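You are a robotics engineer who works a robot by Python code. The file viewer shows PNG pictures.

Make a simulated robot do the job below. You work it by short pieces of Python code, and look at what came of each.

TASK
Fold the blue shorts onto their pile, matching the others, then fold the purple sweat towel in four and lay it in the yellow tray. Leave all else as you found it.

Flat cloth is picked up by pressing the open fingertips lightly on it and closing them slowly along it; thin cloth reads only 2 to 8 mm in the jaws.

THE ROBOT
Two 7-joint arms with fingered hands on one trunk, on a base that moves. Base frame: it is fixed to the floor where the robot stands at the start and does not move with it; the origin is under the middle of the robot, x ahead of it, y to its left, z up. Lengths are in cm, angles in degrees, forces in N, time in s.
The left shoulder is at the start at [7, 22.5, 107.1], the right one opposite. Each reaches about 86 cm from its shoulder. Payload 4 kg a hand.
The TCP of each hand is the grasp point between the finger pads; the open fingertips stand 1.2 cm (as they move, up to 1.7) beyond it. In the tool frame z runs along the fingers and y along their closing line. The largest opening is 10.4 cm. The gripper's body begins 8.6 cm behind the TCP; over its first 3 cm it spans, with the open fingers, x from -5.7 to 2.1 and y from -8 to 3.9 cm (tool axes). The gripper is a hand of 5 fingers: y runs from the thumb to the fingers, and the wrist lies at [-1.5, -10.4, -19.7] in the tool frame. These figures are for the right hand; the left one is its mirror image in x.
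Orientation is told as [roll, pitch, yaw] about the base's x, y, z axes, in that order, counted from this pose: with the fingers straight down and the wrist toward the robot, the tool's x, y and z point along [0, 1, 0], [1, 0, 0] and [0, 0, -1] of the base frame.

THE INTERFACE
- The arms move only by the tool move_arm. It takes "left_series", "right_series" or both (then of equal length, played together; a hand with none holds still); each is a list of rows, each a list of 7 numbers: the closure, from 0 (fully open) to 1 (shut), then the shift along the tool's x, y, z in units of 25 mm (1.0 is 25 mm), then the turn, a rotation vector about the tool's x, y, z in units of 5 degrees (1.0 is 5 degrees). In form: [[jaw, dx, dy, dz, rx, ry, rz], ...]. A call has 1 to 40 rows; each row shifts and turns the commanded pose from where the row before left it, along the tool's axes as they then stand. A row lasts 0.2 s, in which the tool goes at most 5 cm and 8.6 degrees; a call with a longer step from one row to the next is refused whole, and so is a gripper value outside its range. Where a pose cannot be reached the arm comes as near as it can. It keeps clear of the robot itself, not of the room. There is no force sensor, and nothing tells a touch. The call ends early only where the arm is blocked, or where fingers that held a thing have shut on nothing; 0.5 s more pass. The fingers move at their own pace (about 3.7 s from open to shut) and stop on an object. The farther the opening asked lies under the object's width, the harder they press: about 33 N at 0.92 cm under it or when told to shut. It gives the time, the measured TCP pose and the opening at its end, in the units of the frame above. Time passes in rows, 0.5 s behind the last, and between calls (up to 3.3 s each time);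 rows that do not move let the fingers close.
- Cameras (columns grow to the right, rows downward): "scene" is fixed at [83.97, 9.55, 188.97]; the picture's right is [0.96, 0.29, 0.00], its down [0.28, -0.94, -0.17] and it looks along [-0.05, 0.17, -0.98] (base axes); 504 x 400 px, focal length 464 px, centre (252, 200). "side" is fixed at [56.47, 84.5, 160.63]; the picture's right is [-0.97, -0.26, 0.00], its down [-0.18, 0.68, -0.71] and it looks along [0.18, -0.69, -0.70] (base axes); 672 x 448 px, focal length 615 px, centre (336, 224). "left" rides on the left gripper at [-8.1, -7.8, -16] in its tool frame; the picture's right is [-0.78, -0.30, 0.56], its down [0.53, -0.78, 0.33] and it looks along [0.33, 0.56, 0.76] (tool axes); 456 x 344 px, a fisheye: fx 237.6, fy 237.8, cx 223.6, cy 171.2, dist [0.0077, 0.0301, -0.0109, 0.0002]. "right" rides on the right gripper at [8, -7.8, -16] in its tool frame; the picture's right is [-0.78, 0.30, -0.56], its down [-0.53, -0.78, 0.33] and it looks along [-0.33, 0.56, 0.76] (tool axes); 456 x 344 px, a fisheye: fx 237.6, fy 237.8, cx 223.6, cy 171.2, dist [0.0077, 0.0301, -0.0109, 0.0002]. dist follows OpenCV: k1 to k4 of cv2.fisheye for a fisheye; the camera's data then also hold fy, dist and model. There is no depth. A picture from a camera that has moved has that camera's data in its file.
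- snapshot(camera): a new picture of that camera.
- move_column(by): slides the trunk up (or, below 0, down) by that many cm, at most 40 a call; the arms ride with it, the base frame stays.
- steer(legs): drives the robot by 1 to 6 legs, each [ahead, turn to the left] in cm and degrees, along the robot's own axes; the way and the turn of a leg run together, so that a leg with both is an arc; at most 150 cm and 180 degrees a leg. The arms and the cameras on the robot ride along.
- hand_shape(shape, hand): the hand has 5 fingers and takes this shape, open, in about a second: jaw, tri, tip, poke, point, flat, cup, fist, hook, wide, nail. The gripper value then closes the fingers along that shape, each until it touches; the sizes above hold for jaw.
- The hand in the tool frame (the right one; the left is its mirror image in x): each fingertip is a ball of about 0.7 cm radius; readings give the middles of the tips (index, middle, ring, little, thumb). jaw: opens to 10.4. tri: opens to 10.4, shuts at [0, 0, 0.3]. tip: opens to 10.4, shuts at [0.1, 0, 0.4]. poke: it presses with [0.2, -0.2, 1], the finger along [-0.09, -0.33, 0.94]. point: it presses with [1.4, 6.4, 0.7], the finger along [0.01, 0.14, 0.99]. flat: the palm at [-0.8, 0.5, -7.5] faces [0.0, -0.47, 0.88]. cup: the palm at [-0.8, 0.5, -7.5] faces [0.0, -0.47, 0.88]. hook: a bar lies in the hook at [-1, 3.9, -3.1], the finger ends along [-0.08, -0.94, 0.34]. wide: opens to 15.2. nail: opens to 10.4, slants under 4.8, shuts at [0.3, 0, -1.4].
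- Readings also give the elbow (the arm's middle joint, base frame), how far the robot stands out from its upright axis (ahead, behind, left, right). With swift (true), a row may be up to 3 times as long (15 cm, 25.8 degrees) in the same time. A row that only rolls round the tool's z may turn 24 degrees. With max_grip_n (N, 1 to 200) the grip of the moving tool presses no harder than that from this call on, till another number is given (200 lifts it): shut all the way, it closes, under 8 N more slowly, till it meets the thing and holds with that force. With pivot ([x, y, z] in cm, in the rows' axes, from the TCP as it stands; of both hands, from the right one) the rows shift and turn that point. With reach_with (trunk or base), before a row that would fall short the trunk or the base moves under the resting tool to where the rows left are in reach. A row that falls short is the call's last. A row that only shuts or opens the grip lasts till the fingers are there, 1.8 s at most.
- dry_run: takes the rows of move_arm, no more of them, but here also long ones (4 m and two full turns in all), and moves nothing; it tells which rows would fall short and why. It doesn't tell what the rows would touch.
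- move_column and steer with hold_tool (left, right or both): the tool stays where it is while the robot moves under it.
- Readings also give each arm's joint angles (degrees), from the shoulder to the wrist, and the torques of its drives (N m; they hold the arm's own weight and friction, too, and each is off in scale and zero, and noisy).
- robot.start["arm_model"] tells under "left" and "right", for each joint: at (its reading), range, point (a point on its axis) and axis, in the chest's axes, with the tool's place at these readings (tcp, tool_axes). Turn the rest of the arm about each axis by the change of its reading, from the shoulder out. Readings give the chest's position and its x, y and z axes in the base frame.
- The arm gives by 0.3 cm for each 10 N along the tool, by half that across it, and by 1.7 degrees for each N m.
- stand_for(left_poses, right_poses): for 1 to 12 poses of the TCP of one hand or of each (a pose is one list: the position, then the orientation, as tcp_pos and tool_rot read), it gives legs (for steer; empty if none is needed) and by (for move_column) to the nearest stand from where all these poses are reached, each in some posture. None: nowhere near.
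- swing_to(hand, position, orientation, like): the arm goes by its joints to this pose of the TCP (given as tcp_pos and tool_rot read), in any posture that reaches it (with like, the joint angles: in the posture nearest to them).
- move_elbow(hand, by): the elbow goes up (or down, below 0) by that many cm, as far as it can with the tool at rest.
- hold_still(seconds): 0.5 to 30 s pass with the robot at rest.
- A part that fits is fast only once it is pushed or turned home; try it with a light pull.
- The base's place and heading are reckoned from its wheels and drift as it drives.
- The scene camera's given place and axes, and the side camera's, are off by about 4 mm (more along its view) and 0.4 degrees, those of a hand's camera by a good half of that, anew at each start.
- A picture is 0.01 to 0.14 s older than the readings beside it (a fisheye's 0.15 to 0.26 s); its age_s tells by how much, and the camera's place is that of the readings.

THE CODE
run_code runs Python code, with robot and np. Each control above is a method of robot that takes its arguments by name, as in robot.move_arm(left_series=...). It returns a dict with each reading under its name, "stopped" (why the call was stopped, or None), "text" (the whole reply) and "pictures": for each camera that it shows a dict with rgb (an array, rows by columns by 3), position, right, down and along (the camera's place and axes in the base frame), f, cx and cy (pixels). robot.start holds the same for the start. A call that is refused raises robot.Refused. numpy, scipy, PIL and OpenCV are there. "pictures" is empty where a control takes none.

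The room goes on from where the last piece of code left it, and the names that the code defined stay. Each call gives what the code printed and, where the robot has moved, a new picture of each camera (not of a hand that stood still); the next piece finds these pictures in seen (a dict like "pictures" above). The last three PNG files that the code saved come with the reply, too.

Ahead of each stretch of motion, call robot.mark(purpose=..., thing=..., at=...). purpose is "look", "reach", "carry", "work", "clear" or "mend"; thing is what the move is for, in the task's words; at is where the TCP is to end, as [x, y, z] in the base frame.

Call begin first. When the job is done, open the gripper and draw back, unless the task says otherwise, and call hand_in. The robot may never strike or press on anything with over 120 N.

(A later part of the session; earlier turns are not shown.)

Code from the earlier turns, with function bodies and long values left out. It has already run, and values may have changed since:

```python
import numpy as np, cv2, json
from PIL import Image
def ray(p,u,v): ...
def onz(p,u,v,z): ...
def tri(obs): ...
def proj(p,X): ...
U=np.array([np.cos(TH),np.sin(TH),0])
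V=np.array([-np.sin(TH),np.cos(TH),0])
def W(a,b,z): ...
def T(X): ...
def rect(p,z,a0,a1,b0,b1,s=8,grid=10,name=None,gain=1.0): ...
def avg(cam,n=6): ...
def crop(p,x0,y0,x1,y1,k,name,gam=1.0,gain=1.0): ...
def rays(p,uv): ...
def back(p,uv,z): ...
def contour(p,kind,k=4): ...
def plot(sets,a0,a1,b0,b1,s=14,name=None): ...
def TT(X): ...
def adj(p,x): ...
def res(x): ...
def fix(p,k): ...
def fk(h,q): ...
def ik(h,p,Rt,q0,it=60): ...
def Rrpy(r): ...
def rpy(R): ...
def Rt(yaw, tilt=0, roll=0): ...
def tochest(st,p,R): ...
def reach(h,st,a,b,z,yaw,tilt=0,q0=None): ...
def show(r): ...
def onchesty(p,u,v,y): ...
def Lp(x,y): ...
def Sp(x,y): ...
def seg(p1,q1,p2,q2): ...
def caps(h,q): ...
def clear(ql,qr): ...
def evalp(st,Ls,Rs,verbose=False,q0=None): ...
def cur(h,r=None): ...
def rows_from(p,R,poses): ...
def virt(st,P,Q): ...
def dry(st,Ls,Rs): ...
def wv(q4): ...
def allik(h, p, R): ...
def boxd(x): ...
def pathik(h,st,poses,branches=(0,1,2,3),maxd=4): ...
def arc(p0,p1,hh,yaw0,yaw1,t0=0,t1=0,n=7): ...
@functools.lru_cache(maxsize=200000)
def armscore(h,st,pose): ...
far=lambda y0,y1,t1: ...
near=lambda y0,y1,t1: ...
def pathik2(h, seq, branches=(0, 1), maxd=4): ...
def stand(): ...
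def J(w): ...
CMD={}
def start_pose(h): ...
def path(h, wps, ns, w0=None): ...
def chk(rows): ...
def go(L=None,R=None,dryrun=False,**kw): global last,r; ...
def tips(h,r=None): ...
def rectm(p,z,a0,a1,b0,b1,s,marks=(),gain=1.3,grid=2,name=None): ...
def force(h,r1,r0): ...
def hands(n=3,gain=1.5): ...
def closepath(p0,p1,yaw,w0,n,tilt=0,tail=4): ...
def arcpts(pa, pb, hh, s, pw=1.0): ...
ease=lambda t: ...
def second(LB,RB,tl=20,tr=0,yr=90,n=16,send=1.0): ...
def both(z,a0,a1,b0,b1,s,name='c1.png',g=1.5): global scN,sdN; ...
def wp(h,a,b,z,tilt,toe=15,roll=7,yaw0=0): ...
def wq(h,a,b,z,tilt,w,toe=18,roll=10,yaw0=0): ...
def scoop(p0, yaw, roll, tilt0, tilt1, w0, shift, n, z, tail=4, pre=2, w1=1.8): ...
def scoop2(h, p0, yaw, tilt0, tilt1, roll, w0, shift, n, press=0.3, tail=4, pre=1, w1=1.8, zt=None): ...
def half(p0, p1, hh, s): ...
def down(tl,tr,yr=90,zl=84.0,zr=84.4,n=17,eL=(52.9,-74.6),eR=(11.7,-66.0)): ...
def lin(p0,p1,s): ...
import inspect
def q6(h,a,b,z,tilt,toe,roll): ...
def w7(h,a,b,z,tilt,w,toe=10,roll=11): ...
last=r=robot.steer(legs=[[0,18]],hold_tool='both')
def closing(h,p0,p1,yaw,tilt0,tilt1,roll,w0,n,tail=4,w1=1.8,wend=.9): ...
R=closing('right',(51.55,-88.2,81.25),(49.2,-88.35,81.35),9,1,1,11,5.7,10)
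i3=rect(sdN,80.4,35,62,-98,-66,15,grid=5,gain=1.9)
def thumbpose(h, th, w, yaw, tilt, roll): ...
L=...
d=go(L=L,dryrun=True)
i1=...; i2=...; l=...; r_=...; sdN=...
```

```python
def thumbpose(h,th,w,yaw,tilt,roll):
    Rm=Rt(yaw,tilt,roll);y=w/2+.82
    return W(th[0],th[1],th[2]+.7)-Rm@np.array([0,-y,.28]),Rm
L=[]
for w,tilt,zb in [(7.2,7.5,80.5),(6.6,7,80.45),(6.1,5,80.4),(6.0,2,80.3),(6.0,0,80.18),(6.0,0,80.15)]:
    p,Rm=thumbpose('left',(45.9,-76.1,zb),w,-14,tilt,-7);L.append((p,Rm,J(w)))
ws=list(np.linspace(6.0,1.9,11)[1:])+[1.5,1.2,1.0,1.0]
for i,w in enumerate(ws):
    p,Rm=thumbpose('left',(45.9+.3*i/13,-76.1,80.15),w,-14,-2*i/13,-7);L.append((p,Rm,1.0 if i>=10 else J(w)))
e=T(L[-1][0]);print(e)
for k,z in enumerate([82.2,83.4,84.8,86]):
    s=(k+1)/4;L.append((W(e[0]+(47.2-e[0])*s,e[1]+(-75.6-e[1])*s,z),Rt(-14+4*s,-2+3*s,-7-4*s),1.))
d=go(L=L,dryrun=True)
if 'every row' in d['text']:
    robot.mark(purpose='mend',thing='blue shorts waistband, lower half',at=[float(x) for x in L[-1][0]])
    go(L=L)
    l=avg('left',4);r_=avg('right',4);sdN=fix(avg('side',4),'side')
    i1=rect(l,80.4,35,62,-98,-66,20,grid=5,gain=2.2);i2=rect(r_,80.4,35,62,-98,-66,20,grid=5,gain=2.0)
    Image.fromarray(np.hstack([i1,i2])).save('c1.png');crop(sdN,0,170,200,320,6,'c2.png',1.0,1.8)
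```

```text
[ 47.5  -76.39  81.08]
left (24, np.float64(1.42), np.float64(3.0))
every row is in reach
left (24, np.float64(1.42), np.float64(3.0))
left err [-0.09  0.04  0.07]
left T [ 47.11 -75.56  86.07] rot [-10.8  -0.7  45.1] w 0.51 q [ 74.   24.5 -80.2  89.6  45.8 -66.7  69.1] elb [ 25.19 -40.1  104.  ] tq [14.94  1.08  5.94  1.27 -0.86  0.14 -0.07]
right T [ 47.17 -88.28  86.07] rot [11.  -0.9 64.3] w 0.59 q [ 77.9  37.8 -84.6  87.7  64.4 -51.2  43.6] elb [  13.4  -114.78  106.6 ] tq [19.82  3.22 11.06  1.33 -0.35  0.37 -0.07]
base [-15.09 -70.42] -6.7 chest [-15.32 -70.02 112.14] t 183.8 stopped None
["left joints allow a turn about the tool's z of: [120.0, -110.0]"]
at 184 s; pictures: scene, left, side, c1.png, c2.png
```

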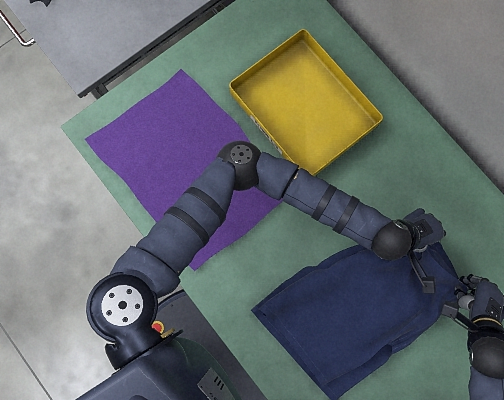

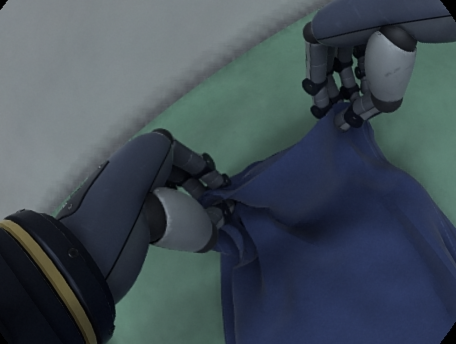

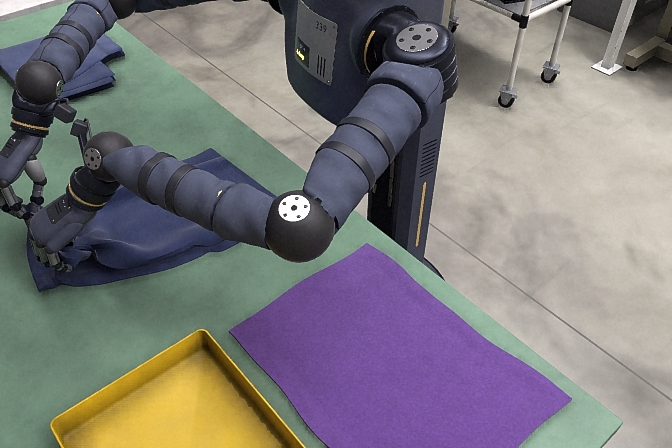

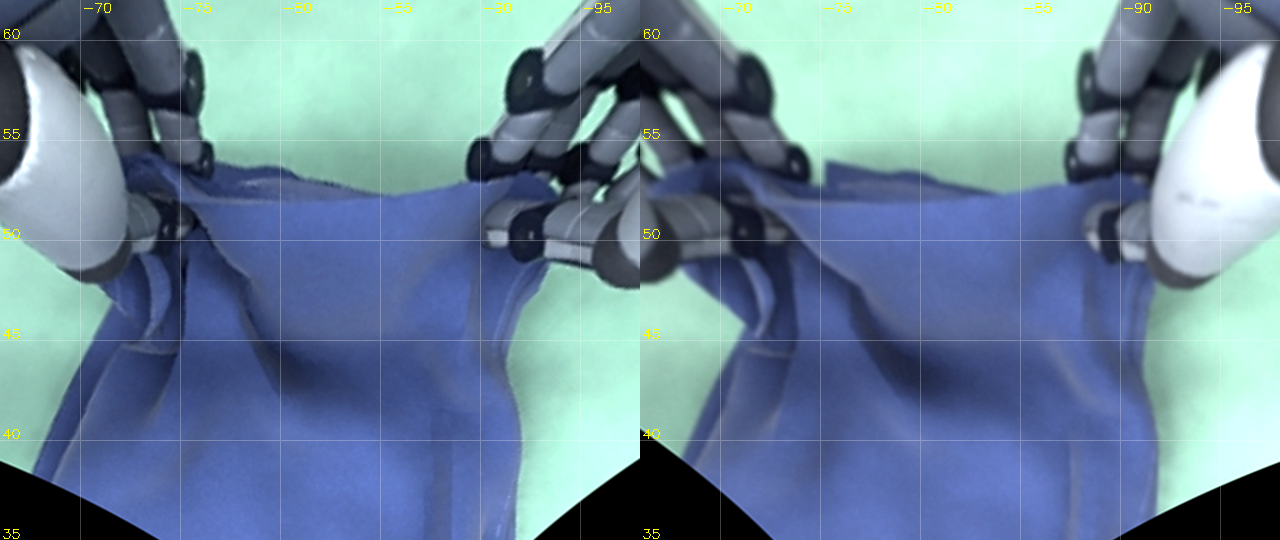

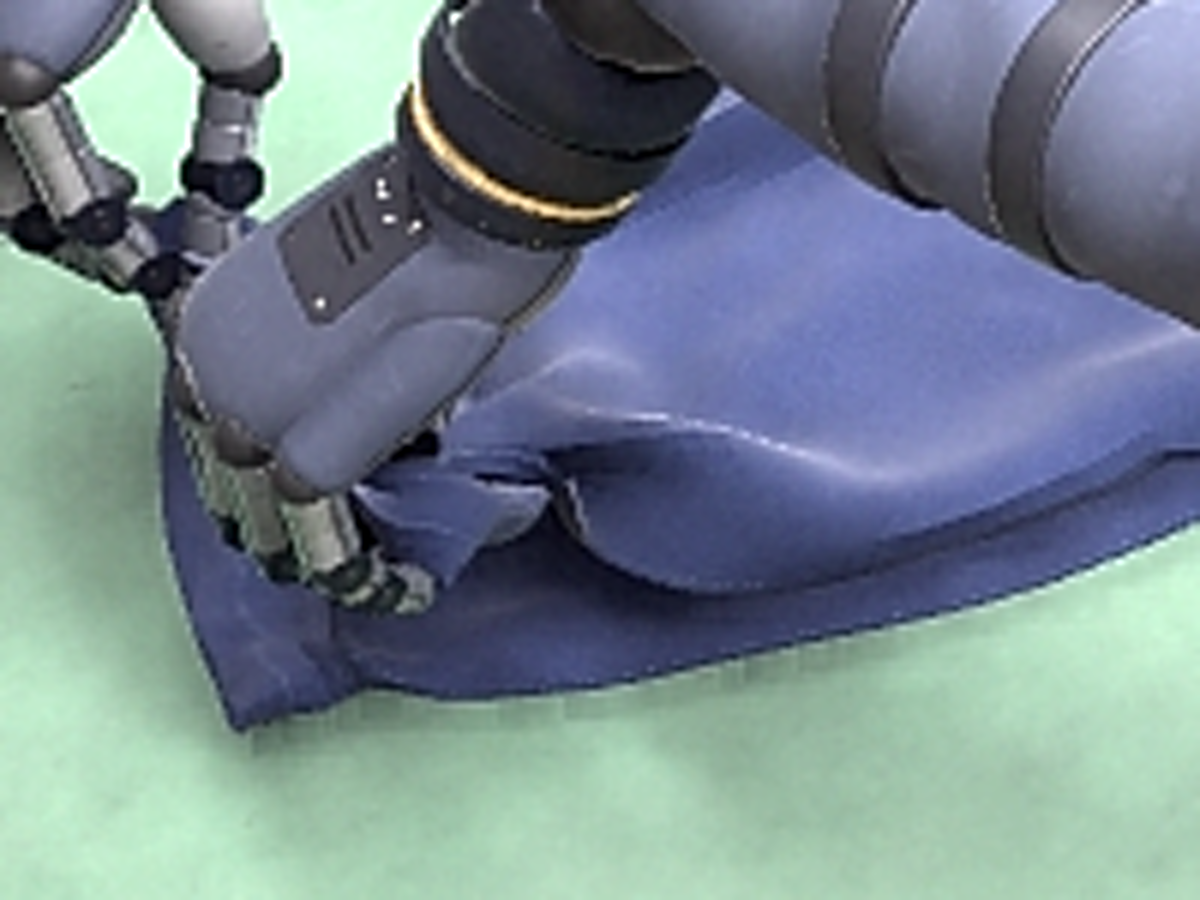

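```python
l=avg('left',6);r_=avg('right',6);sdN=fix(avg('side',6),'side');scN=fix(avg('scene',4),'scene')
crop(l,180,130,340,290,7,'c1.png',1.0,2.8)
crop(r_,40,70,220,220,7,'c2.png',1.0,2.4)
crop(sdN,10,195,130,305,10,'c3.png',1.0,2.2)
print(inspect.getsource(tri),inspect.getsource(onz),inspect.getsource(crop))
```

```text
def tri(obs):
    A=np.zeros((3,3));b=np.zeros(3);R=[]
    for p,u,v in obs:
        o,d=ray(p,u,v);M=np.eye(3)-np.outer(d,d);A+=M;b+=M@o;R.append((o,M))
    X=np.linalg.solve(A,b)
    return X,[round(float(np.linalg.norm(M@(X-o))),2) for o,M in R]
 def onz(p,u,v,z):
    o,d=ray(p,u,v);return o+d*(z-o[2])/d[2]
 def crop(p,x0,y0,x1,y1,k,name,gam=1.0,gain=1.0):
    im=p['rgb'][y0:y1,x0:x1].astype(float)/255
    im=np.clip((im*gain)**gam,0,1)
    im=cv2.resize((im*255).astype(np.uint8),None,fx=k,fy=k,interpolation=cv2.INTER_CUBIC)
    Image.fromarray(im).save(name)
at 184 s; pictures: c1.png, c2.png, c3.png
```

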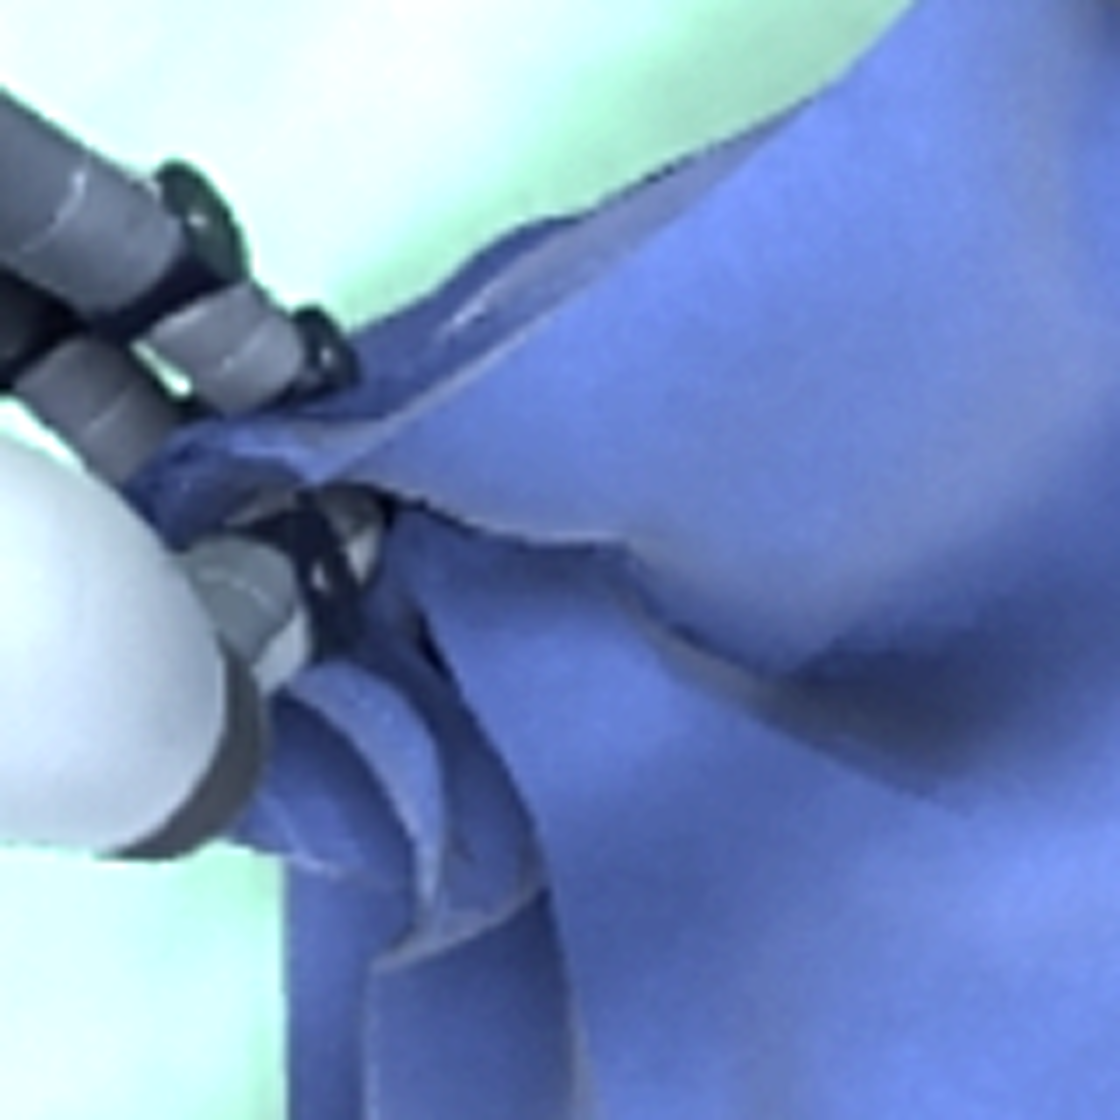

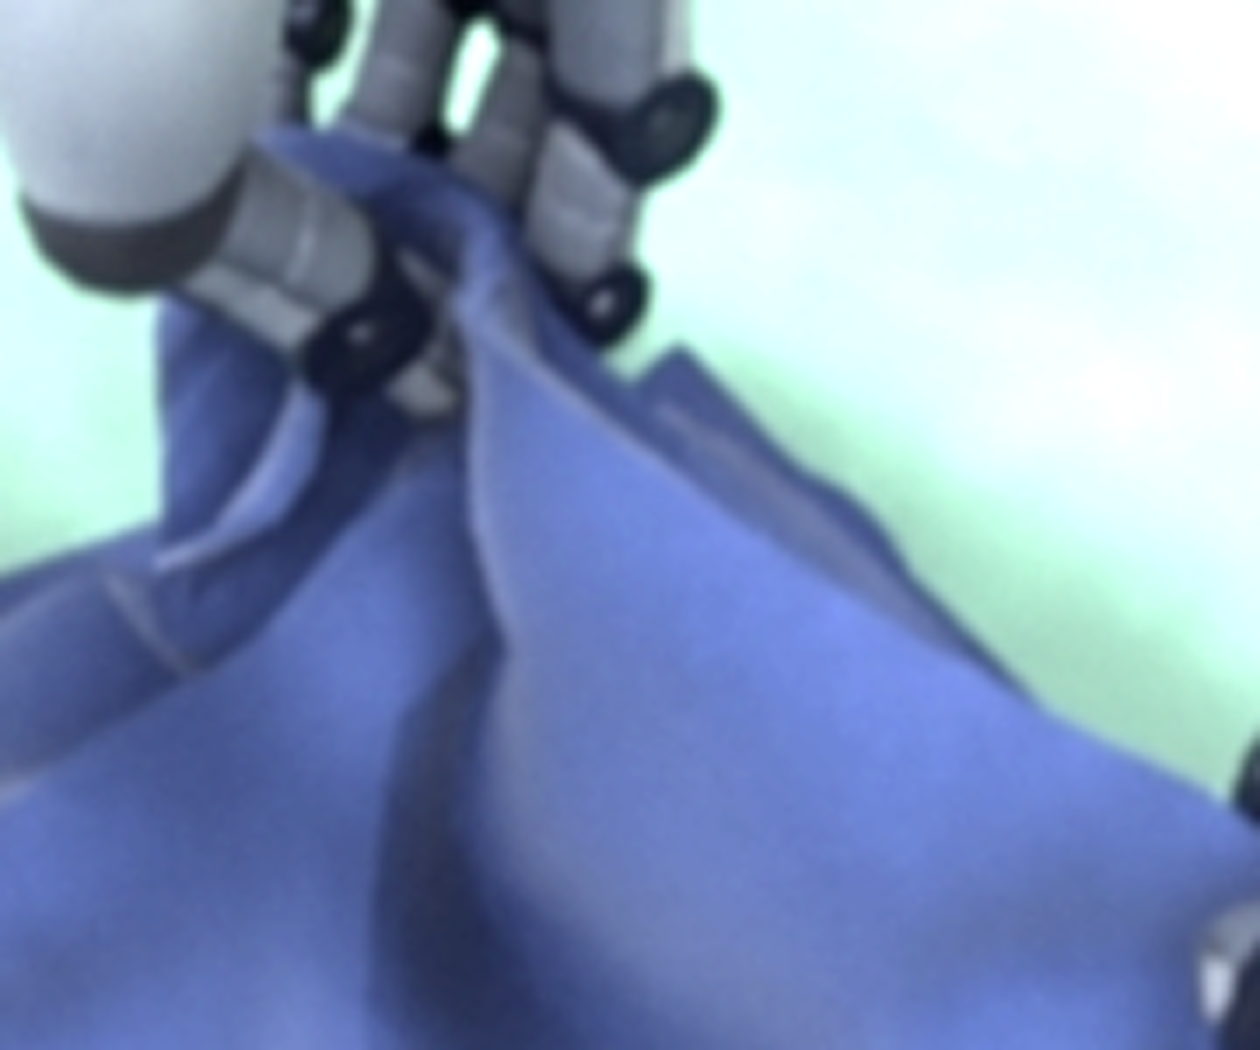

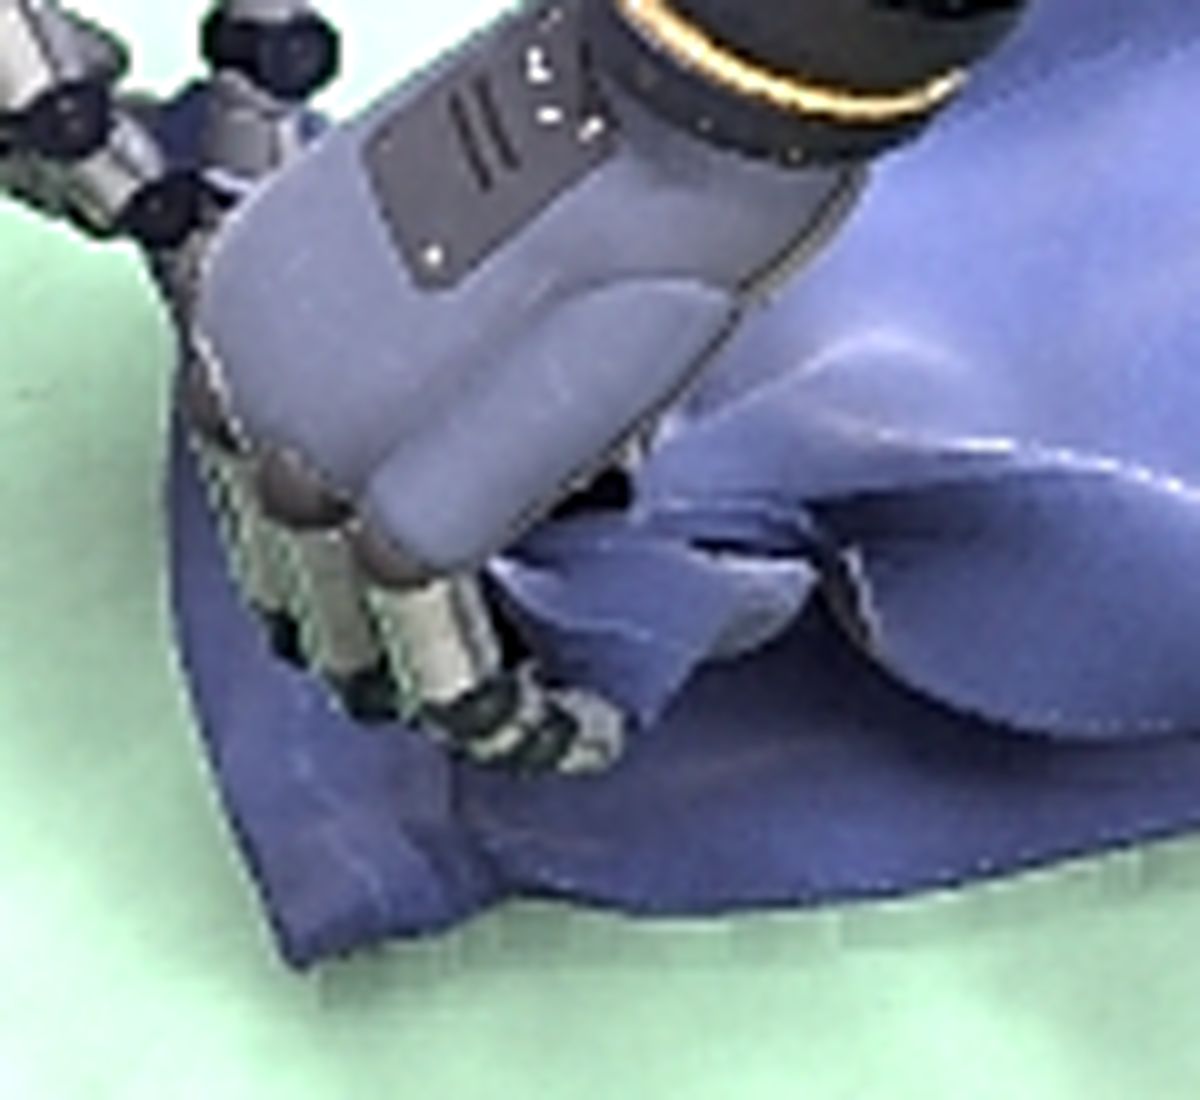

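```python
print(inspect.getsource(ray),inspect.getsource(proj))
def blue(p):
    im=p['rgb'].astype(float);return (im[...,2]-im[...,1])/(im.sum(-1)+1)*3
from scipy.ndimage import map_coordinates
def samp(p,M,X):
    uv=proj(p,X)
    if p.get('model')!='fisheye': uv=uv-.5
    return map_coordinates(M,[uv[...,1],uv[...,0]],order=1)
Ml,Mr,Ms=blue(l),blue(r_),blue(sdN)
for (x,y) in [(290,965),(250,880),(215,780),(185,690),(170,600),(168,500),(175,400)]:
    u,v=10+x/10,195+y/10
    zs=np.arange(80,86,.05);X=np.array([onz(sdN,u,v,z) for z in zs])-(0.6*U-0.4*V)
    out=[]
    for p,M in((l,Ml),(r_,Mr)):
        s=samp(p,M,X);i=np.argmax(s>0.08);out.append(np.round(T(X[i]),1))
    print((x,y),out)
```

```text
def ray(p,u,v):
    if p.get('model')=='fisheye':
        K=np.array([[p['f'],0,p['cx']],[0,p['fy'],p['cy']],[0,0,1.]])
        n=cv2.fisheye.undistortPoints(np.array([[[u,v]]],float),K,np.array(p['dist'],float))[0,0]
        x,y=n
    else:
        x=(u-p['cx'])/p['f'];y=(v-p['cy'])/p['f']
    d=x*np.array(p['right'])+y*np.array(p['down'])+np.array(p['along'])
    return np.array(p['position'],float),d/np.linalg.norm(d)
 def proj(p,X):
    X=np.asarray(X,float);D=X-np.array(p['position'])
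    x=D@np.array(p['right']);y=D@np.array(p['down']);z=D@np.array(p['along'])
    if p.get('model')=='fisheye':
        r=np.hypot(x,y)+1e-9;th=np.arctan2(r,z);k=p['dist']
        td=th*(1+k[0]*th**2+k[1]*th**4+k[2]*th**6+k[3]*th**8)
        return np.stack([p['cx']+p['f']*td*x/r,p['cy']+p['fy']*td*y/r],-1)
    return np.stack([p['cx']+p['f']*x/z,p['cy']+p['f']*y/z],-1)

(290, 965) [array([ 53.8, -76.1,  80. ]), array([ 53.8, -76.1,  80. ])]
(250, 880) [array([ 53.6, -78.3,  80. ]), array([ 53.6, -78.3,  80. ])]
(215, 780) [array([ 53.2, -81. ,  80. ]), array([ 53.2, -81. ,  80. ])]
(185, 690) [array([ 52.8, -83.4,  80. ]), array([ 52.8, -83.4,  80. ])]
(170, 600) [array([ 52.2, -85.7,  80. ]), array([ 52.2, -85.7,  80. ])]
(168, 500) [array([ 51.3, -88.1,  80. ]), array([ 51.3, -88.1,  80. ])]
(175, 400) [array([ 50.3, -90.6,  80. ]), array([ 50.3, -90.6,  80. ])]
at 184 s; pictures: none, as the robot has not moved
```

```python
def TP(h,w):
    sx=1 if h=='right' else -1;y=w/2+.82
    return np.array([[.62*sx,y,.43],[-1.1*sx,y,.40],[-2.73*sx,y,0.],[0,-y,.28]])
def push(h,th,w,yaw,roll,zf,diff,tmin=-12):
    # thumb over th=(a,b); lowest finger's underside at zf; thumb's underside diff higher
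    tp=TP(h,w);best=None
    for tilt in np.arange(15,tmin-.01,-.1):
        z=(tp@Rt(yaw,tilt,roll).T)[:,2]
        if z[3]-z[:3].min()>=diff: break
    Rm=Rt(yaw,tilt,roll);o=tp@Rm.T
    p=W(th[0],th[1],0)-o[3];p[2]=zf+.7-o[:3,2].min()
    return p,Rm
L=path('left',[(47.8,-75.9,84,-12,6,0,-8),tuple(T(thumbpose('left',(45.9,-76.2,80.75),.6,-14,10,-5)[0]))+(-14,10,0,-5)],[3,3])
for k,w in enumerate(np.linspace(.6,7.4,13)[1:]):
    p,Rm=thumbpose('left',(45.9,-76.2,80.6),w,-14,10-4*(k+1)/12,-4.5);L.append((p,Rm,J(w)))
for zf,df in[(80.7,0),(80.2,.45),(79.85,.7),(79.75,.72)]:
    L.append(push('left',(45.9,-76.2),7.4,-14,-4,zf,df)+(J(7.4),))
for w in np.linspace(7.4,3.9,10)[1:]:
    L.append(push('left',(45.9,-76.2),w,-14,-4,79.75,.72)+(J(w),))
d=go(L=L,dryrun=True)
if 'every row' in d['text']:
    r0=last
    robot.mark(purpose='mend',thing='blue shorts waistband, lower half',at=[float(x) for x in L[-1][0]])
    go(L=L)
    print(np.round(tips('left'),2),np.round(force('left',last,r0),1))
    l=avg('left',4);r_=avg('right',4);sdN=fix(avg('side',4),'side')
    crop(l,170,130,340,300,6,'c1.png',1.0,2.8);crop(r_,60,80,240,230,6,'c2.png',1.0,2.4);crop(sdN,0,195,130,315,9,'c3.png',1.0,2.2)
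```

```text
left (31, np.float64(0.87), np.float64(4.83))
every row is in reach
left (31, np.float64(0.87), np.float64(4.83))
left err [-0.02  0.06  0.13]
left T [ 48.59 -76.8   81.32] rot [-4.1  5.4 41. ] w 2.42 q [ 73.6  16.3 -82.9  74.8  50.5 -66.1  57.3] elb [ 25.86 -44.74 103.3 ] tq [14.01  0.    4.77  1.87 -0.19  0.15 -0.11]
right T [ 47.16 -88.32  86.03] rot [10.9 -0.9 64.2] w 0.59 q [ 77.9  37.8 -84.6  87.7  64.4 -51.2  43.6] elb [  13.4  -114.78  106.6 ] tq [20.72  2.25 11.56  2.15 -0.07  0.66  0.04]
base [-15.09 -70.42] -6.7 chest [-15.33 -70.01 112.14] t 190.7 stopped None
["left joints allow a turn about the tool's z of: [90.0, -80.0]"]
[[ 49.92 -77.79  80.86]
 [ 50.53 -76.18  80.85]
 [ 51.13 -74.69  80.84]
 [ 51.63 -73.09  82.05]
 [ 48.43 -76.92  81.76]] [1.9 1.  1.3]
at 191 s; pictures: scene, left, side, c1.png, c2.png, c3.png
```

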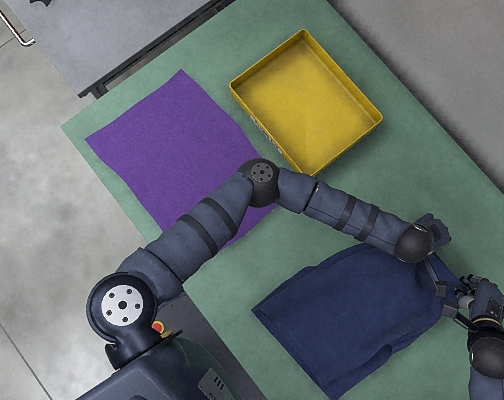

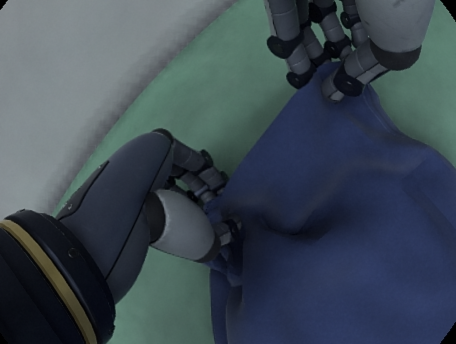

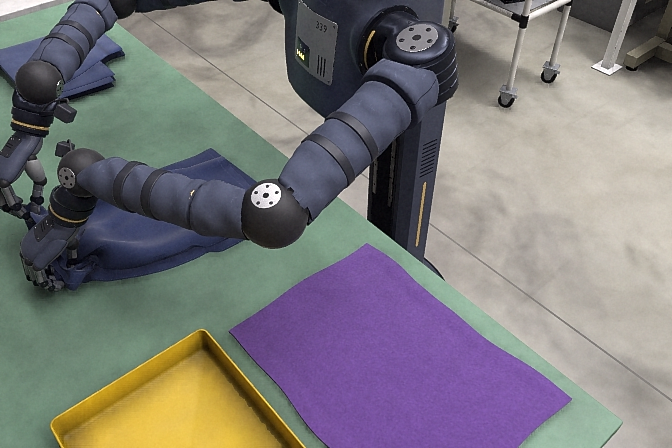

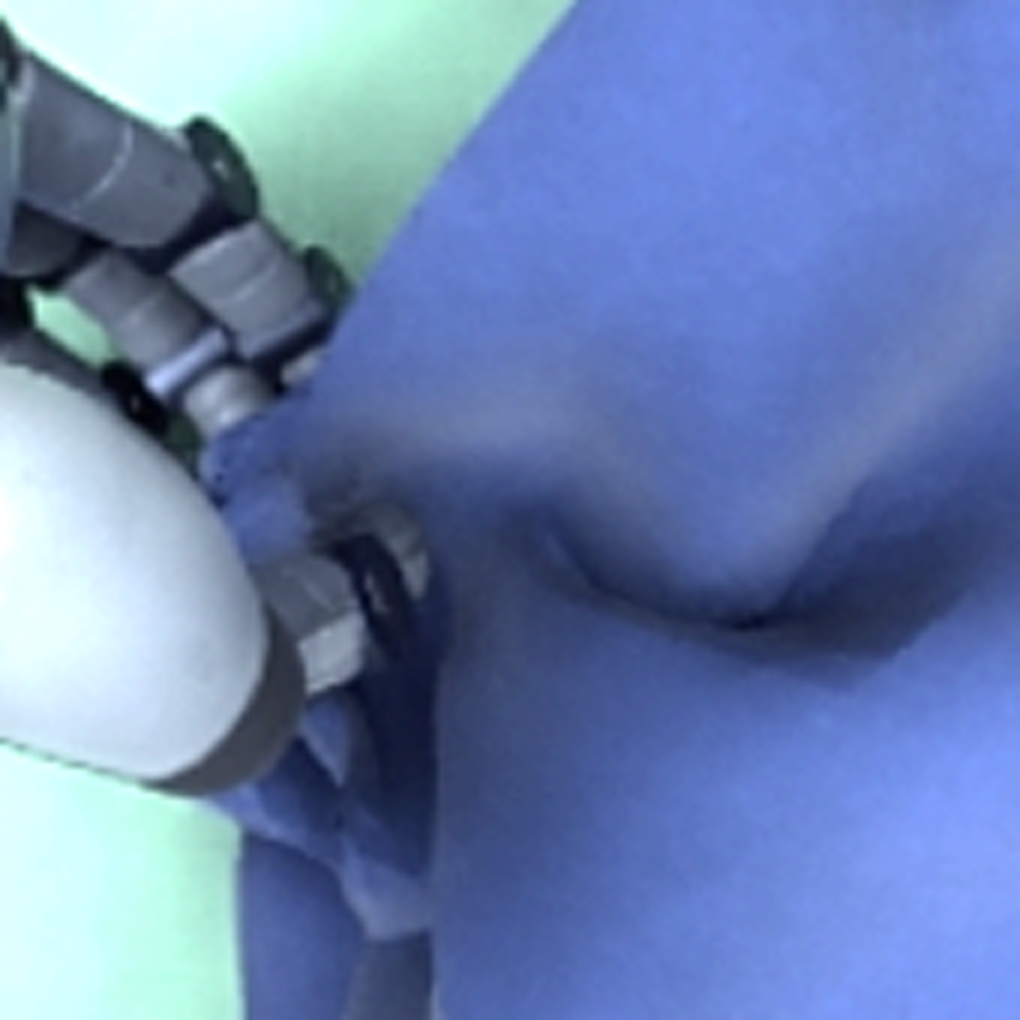

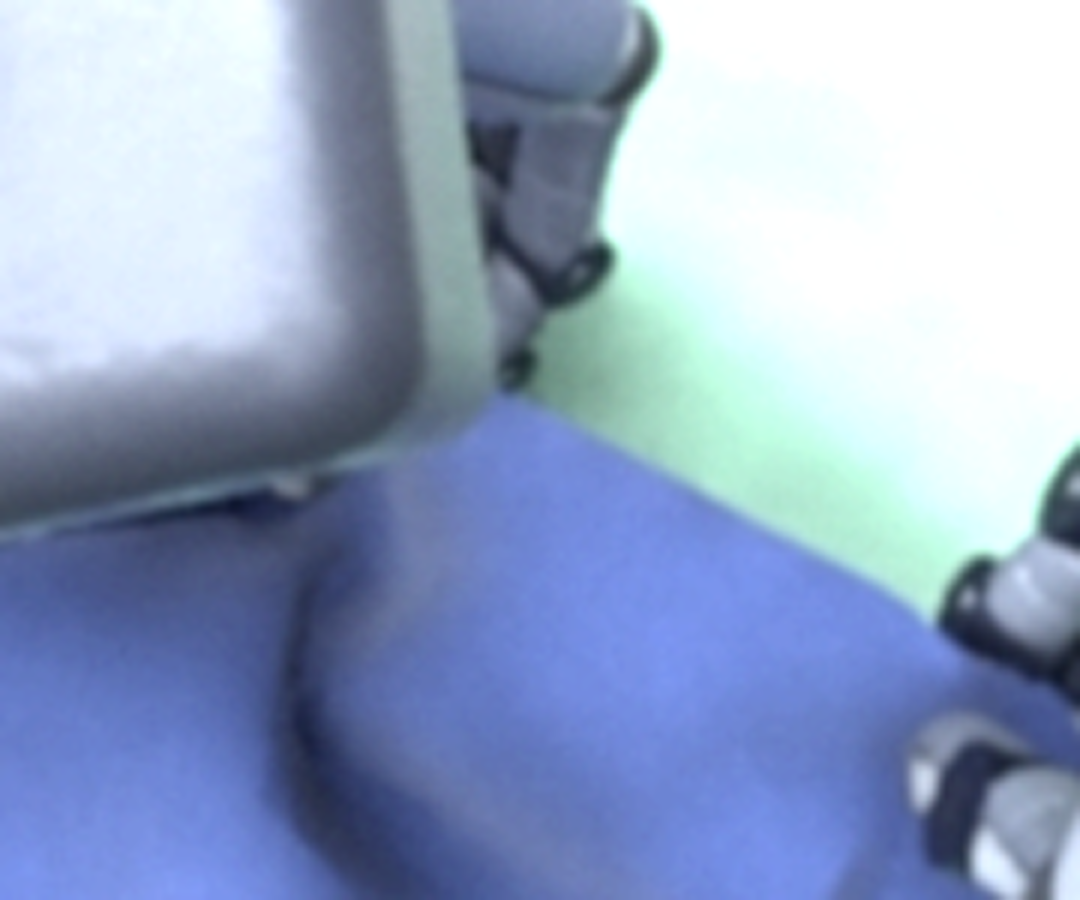

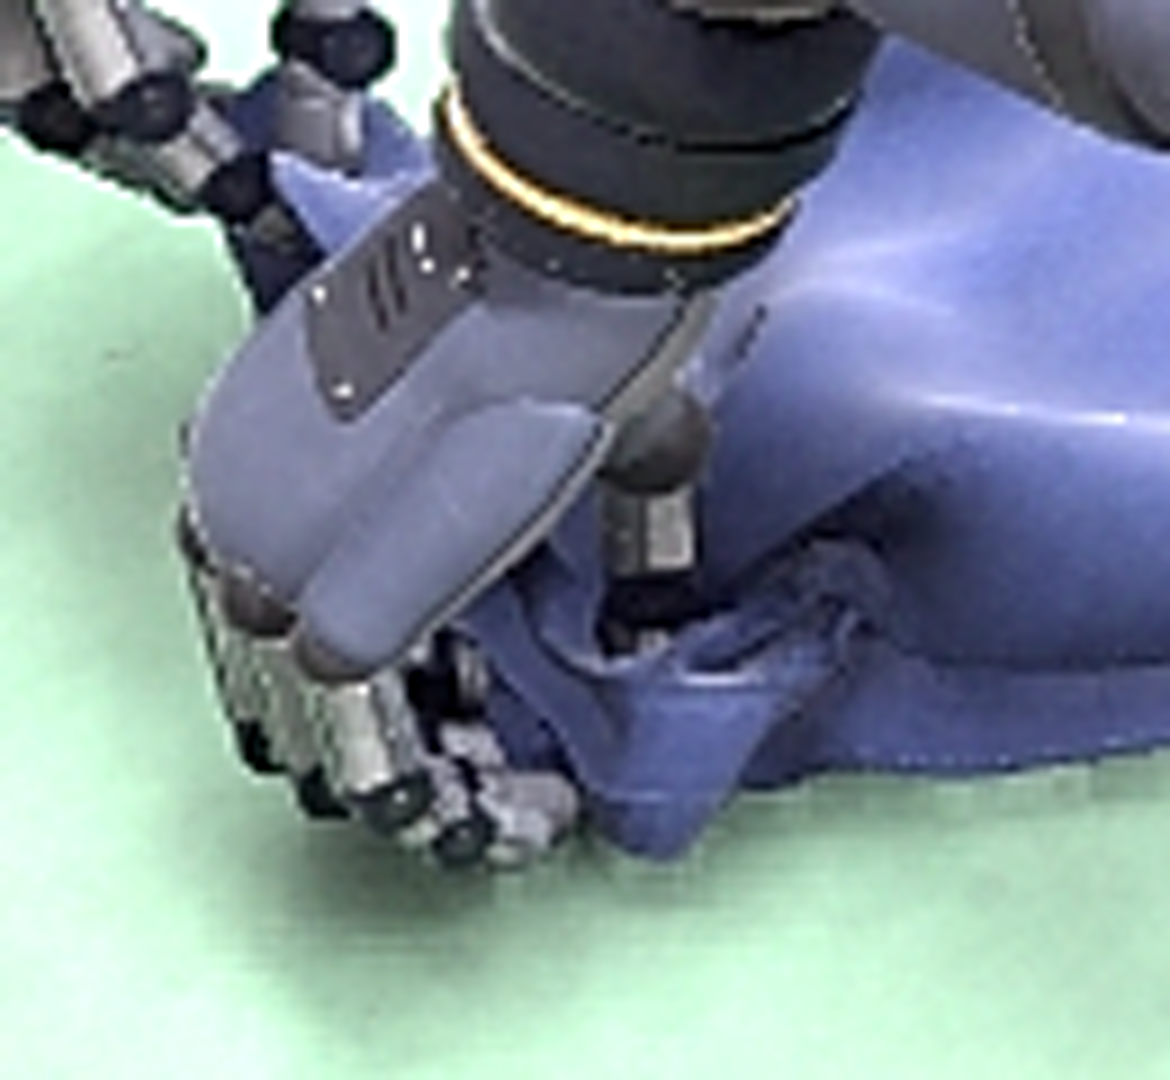

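```python
p0,Q0=CMD['left'];e=T(p0);print(e,rpy(Q0))
L=[(W(e[0]-.15*k,e[1],e[2]),Q0,1.0) for k in range(1,5)]
for k,z in enumerate([82.2,83.4,84.8,86]):
    s=(k+1)/4;L.append((W(e[0]-.6+(47.0-e[0]+.6)*s,e[1]+(-75.8-e[1])*s,z),Rt(-14+4*s,-5.5+5*s,-4-6*s),1.))
robot.mark(purpose='mend',thing='blue shorts waistband, lower half',at=[float(x) for x in L[-1][0]])
go(L=L)
print(np.round(tips('left'),2))
l=avg('left',4);r_=avg('right',4);sdN=fix(avg('side',4),'side')
crop(l,170,130,340,300,6,'c1.png',1.0,2.8);crop(r_,40,70,240,230,6,'c2.png',1.0,2.4);crop(sdN,0,185,150,315,8,'c3.png',1.0,2.2)
```

```text
[ 48.61 -76.85  81.19] [-4.   5.5 41.2]
left (8, np.float64(1.45), np.float64(2.25))
left err [-0.06  0.06  0.  ]
left T [ 46.94 -75.74  86.  ] rot [-9.7  0.6 45.4] w 0.55 q [ 74.7  23.4 -80.4  88.6  46.8 -68.4  68.8] elb [ 25.37 -40.7  104.2 ] tq [14.49  1.42  6.16  1.2  -0.91  0.09 -0.1 ]
right T [ 47.17 -88.23  86.07] rot [11.  -0.9 64.3] w 0.59 q [ 77.9  37.8 -84.6  87.8  64.4 -51.2  43.6] elb [  13.4  -114.78  106.6 ] tq [19.6   3.09 11.25  1.06 -0.47  0.23 -0.08]
base [-15.09 -70.42] -6.7 chest [-15.31 -70.01 112.13] t 193.4 stopped None
["left joints allow a turn about the tool's z of: [110.0, -110.0]"]
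[[ 48.01 -76.63  85.68]
 [ 48.31 -74.78  85.26]
 [ 47.84 -73.11  85.5 ]
 [ 48.46 -71.53  86.49]
 [ 46.94 -75.75  86.14]]
at 193 s; pictures: scene, left, side, c1.png, c2.png, c3.png
```

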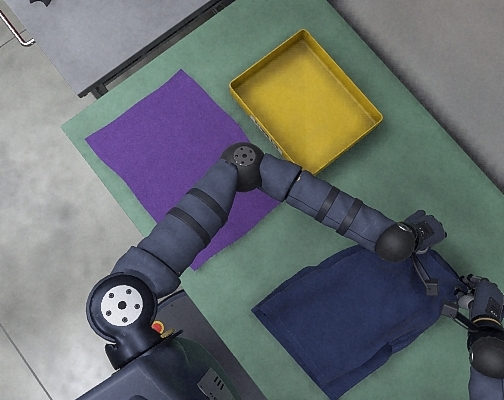

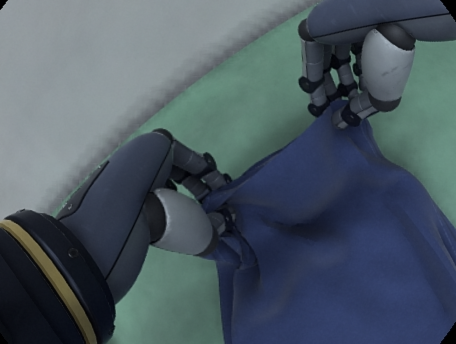

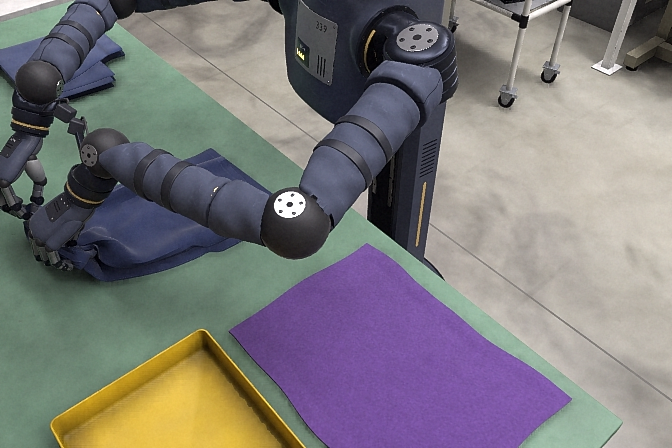

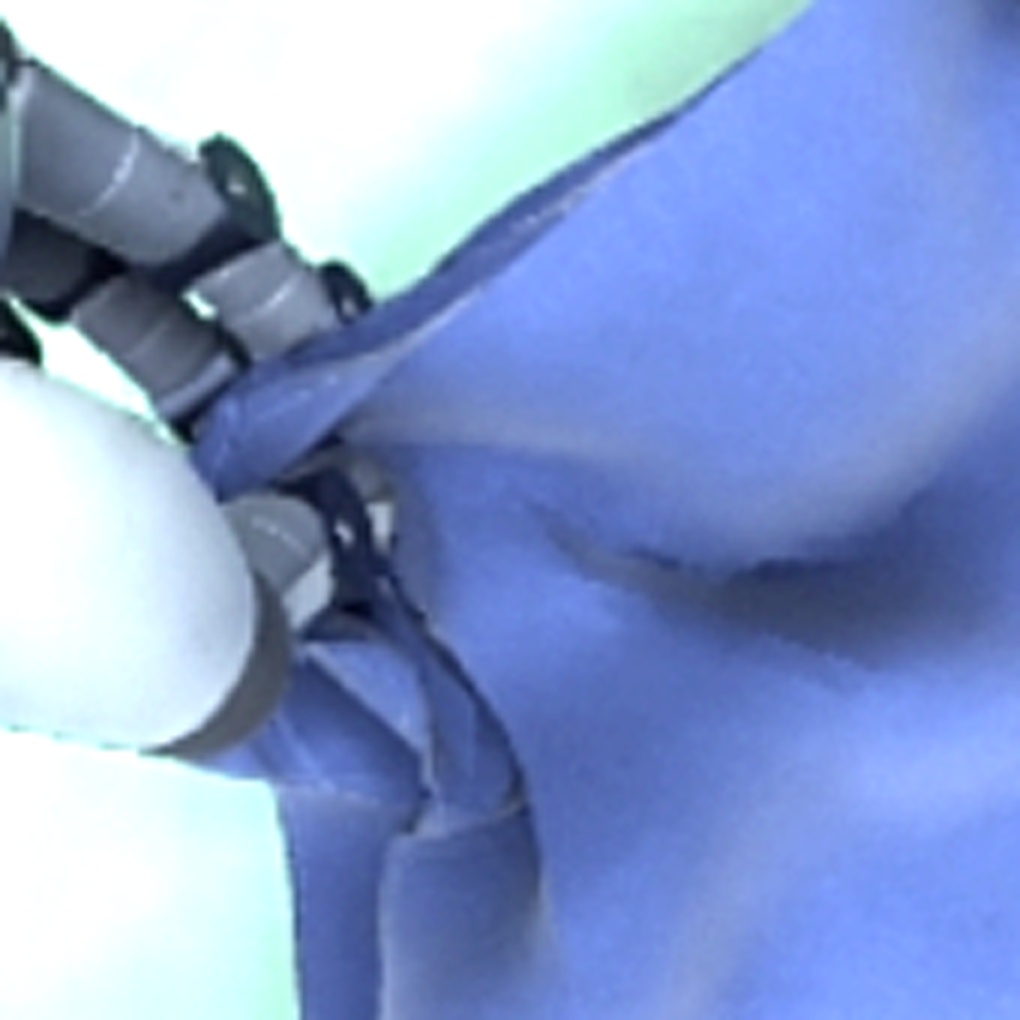

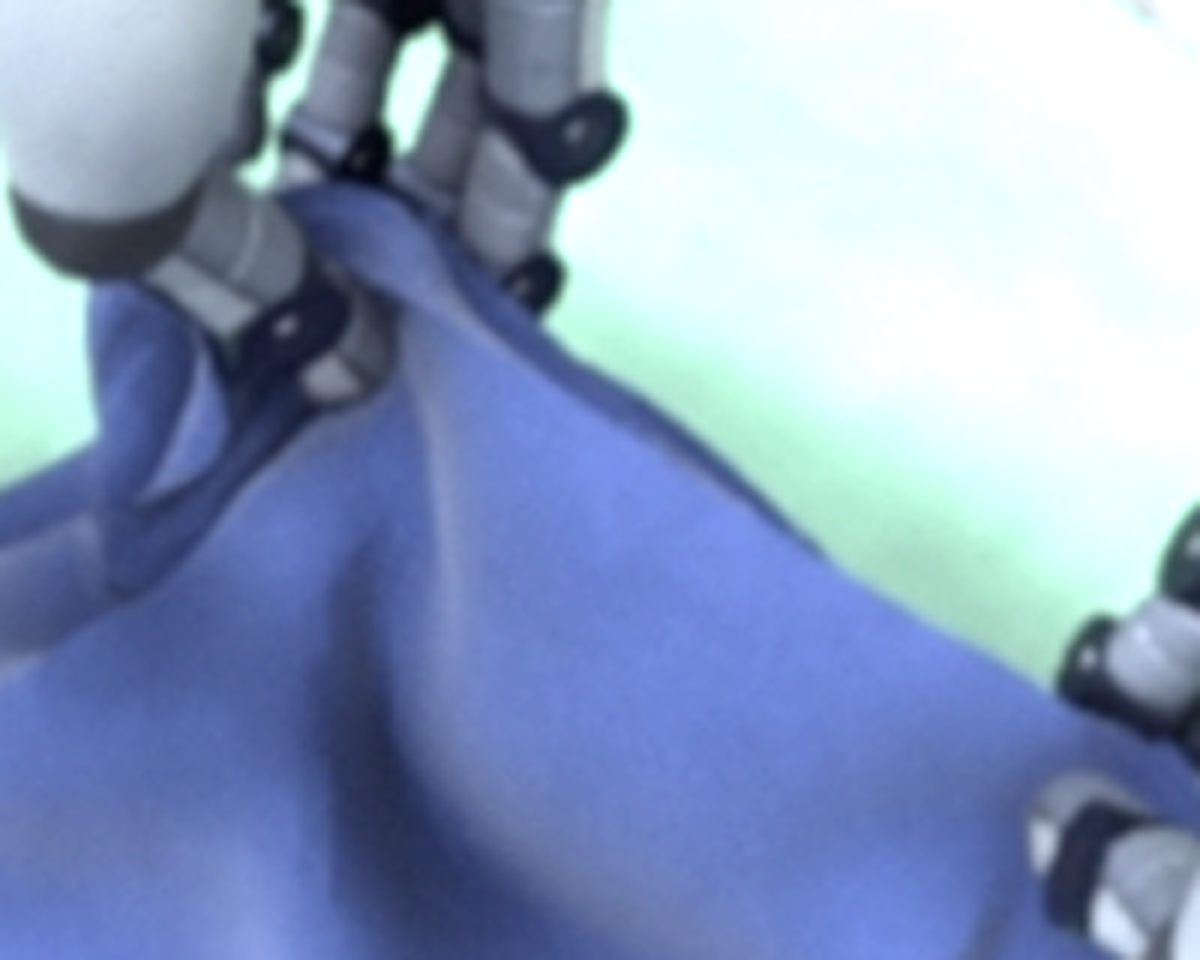

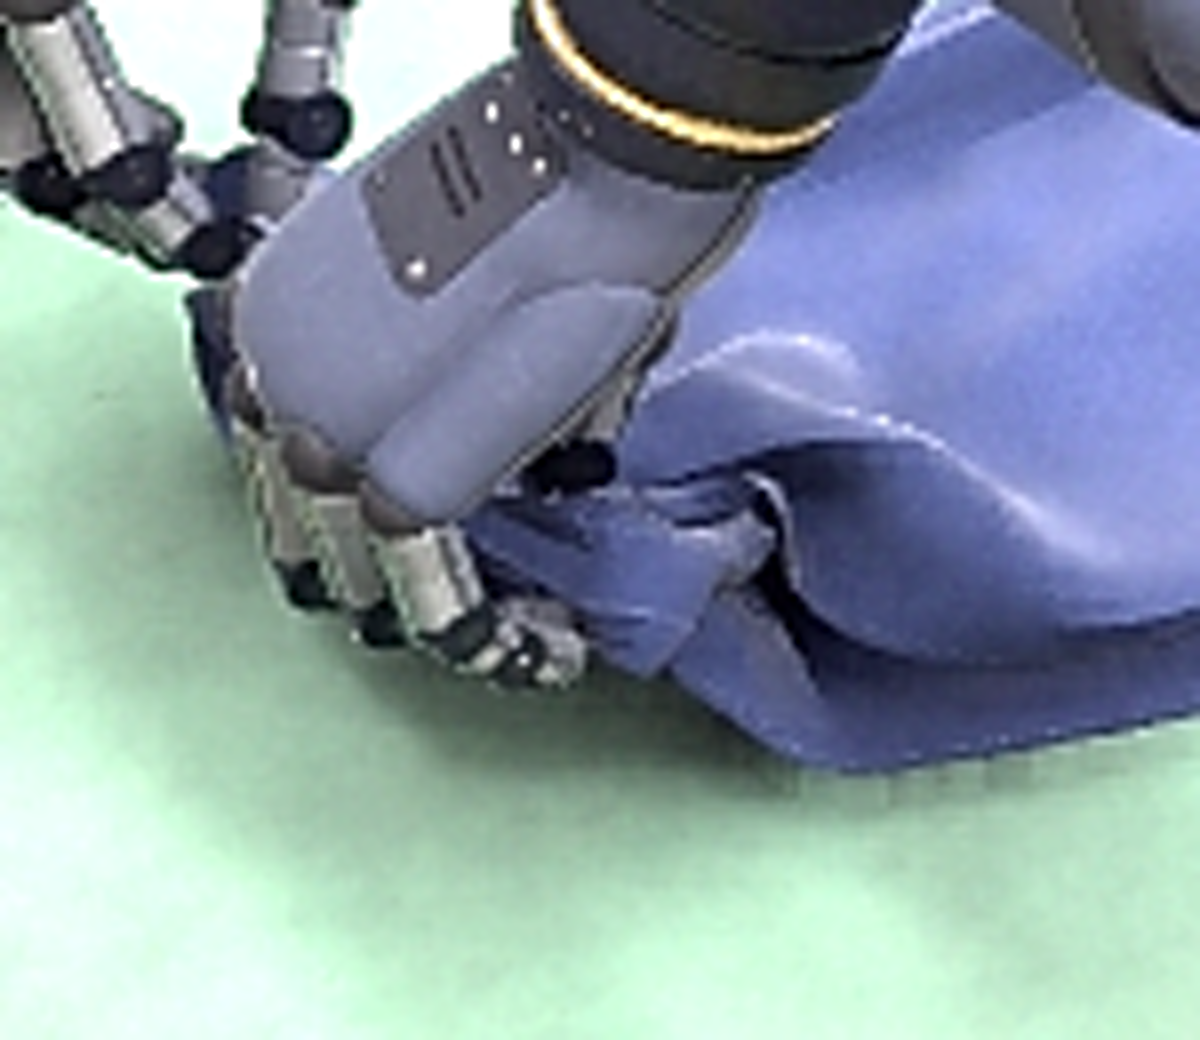

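```python
L=path('left',[w7('left',43,-75.4,89.8,0,0,9,11),w7('left',39,-75.1,93.2,0,0,9,11)],[4,4])
R=path('right',[w7('right',43,-88.3,89.8,0,0,9,11),w7('right',39,-88.2,93.2,0,0,9,11)],[4,4])
d=go(L=L,R=R,dryrun=True)
if 'every row' in d['text']:
    robot.mark(purpose='work',thing='blue shorts',at=[float(x) for x in L[-1][0]])
    go(L=L,R=R)
    l=avg('left',4);r_=avg('right',4)
    both(80.5,-5,65,-105,-55,9,'c1.png')
    crop(sdN,0,120,300,320,4,'c3.png',1.0,2.0)
    Image.fromarray(cv2.resize(np.hstack([np.clip(l['rgb']*2.3,0,255),np.clip(r_['rgb']*2.0,0,255)]).astype(np.uint8),None,fx=2,fy=2,interpolation=cv2.INTER_CUBIC)).save('c2.png')
```

```text
left (8, np.float64(1.41), np.float64(0.38))
right (8, np.float64(1.46), np.float64(0.25))
every row is in reach
left (8, np.float64(1.41), np.float64(0.38))
right (8, np.float64(1.46), np.float64(0.25))
left err [-0.1  -0.11 -0.03]
right err [-0.09  0.17  0.01]
left T [ 38.9  -75.21  93.17] rot [-10.7   0.4  46. ] w 0.55 q [ 79.1  28.  -76.8 108.7  49.9 -82.3  79.2] elb [ 25.24 -38.24 106.9 ] tq [13.92  1.42  5.83  0.39 -1.06 -0.36 -0.16]
right T [ 38.91 -88.03  93.21] rot [11.2 -0.3 64.4] w 0.59 q [ 84.3  47.9 -82.7 109.2  66.  -61.4  53.5] elb [   9.65 -118.85  110.1 ] tq [17.52  5.19 11.2  -0.12 -0.67 -0.15 -0.24]
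base [-15.09 -70.42] -6.7 chest [-15.31 -70.01 112.16] t 195.5 stopped None
["left joints allow a turn about the tool's z of: [210.0, -120.0]", "right joints allow a turn about the tool's z of: [160.0, -190.0]"]
at 196 s; pictures: scene, right, left, side, c1.png, c3.png, c2.png
```

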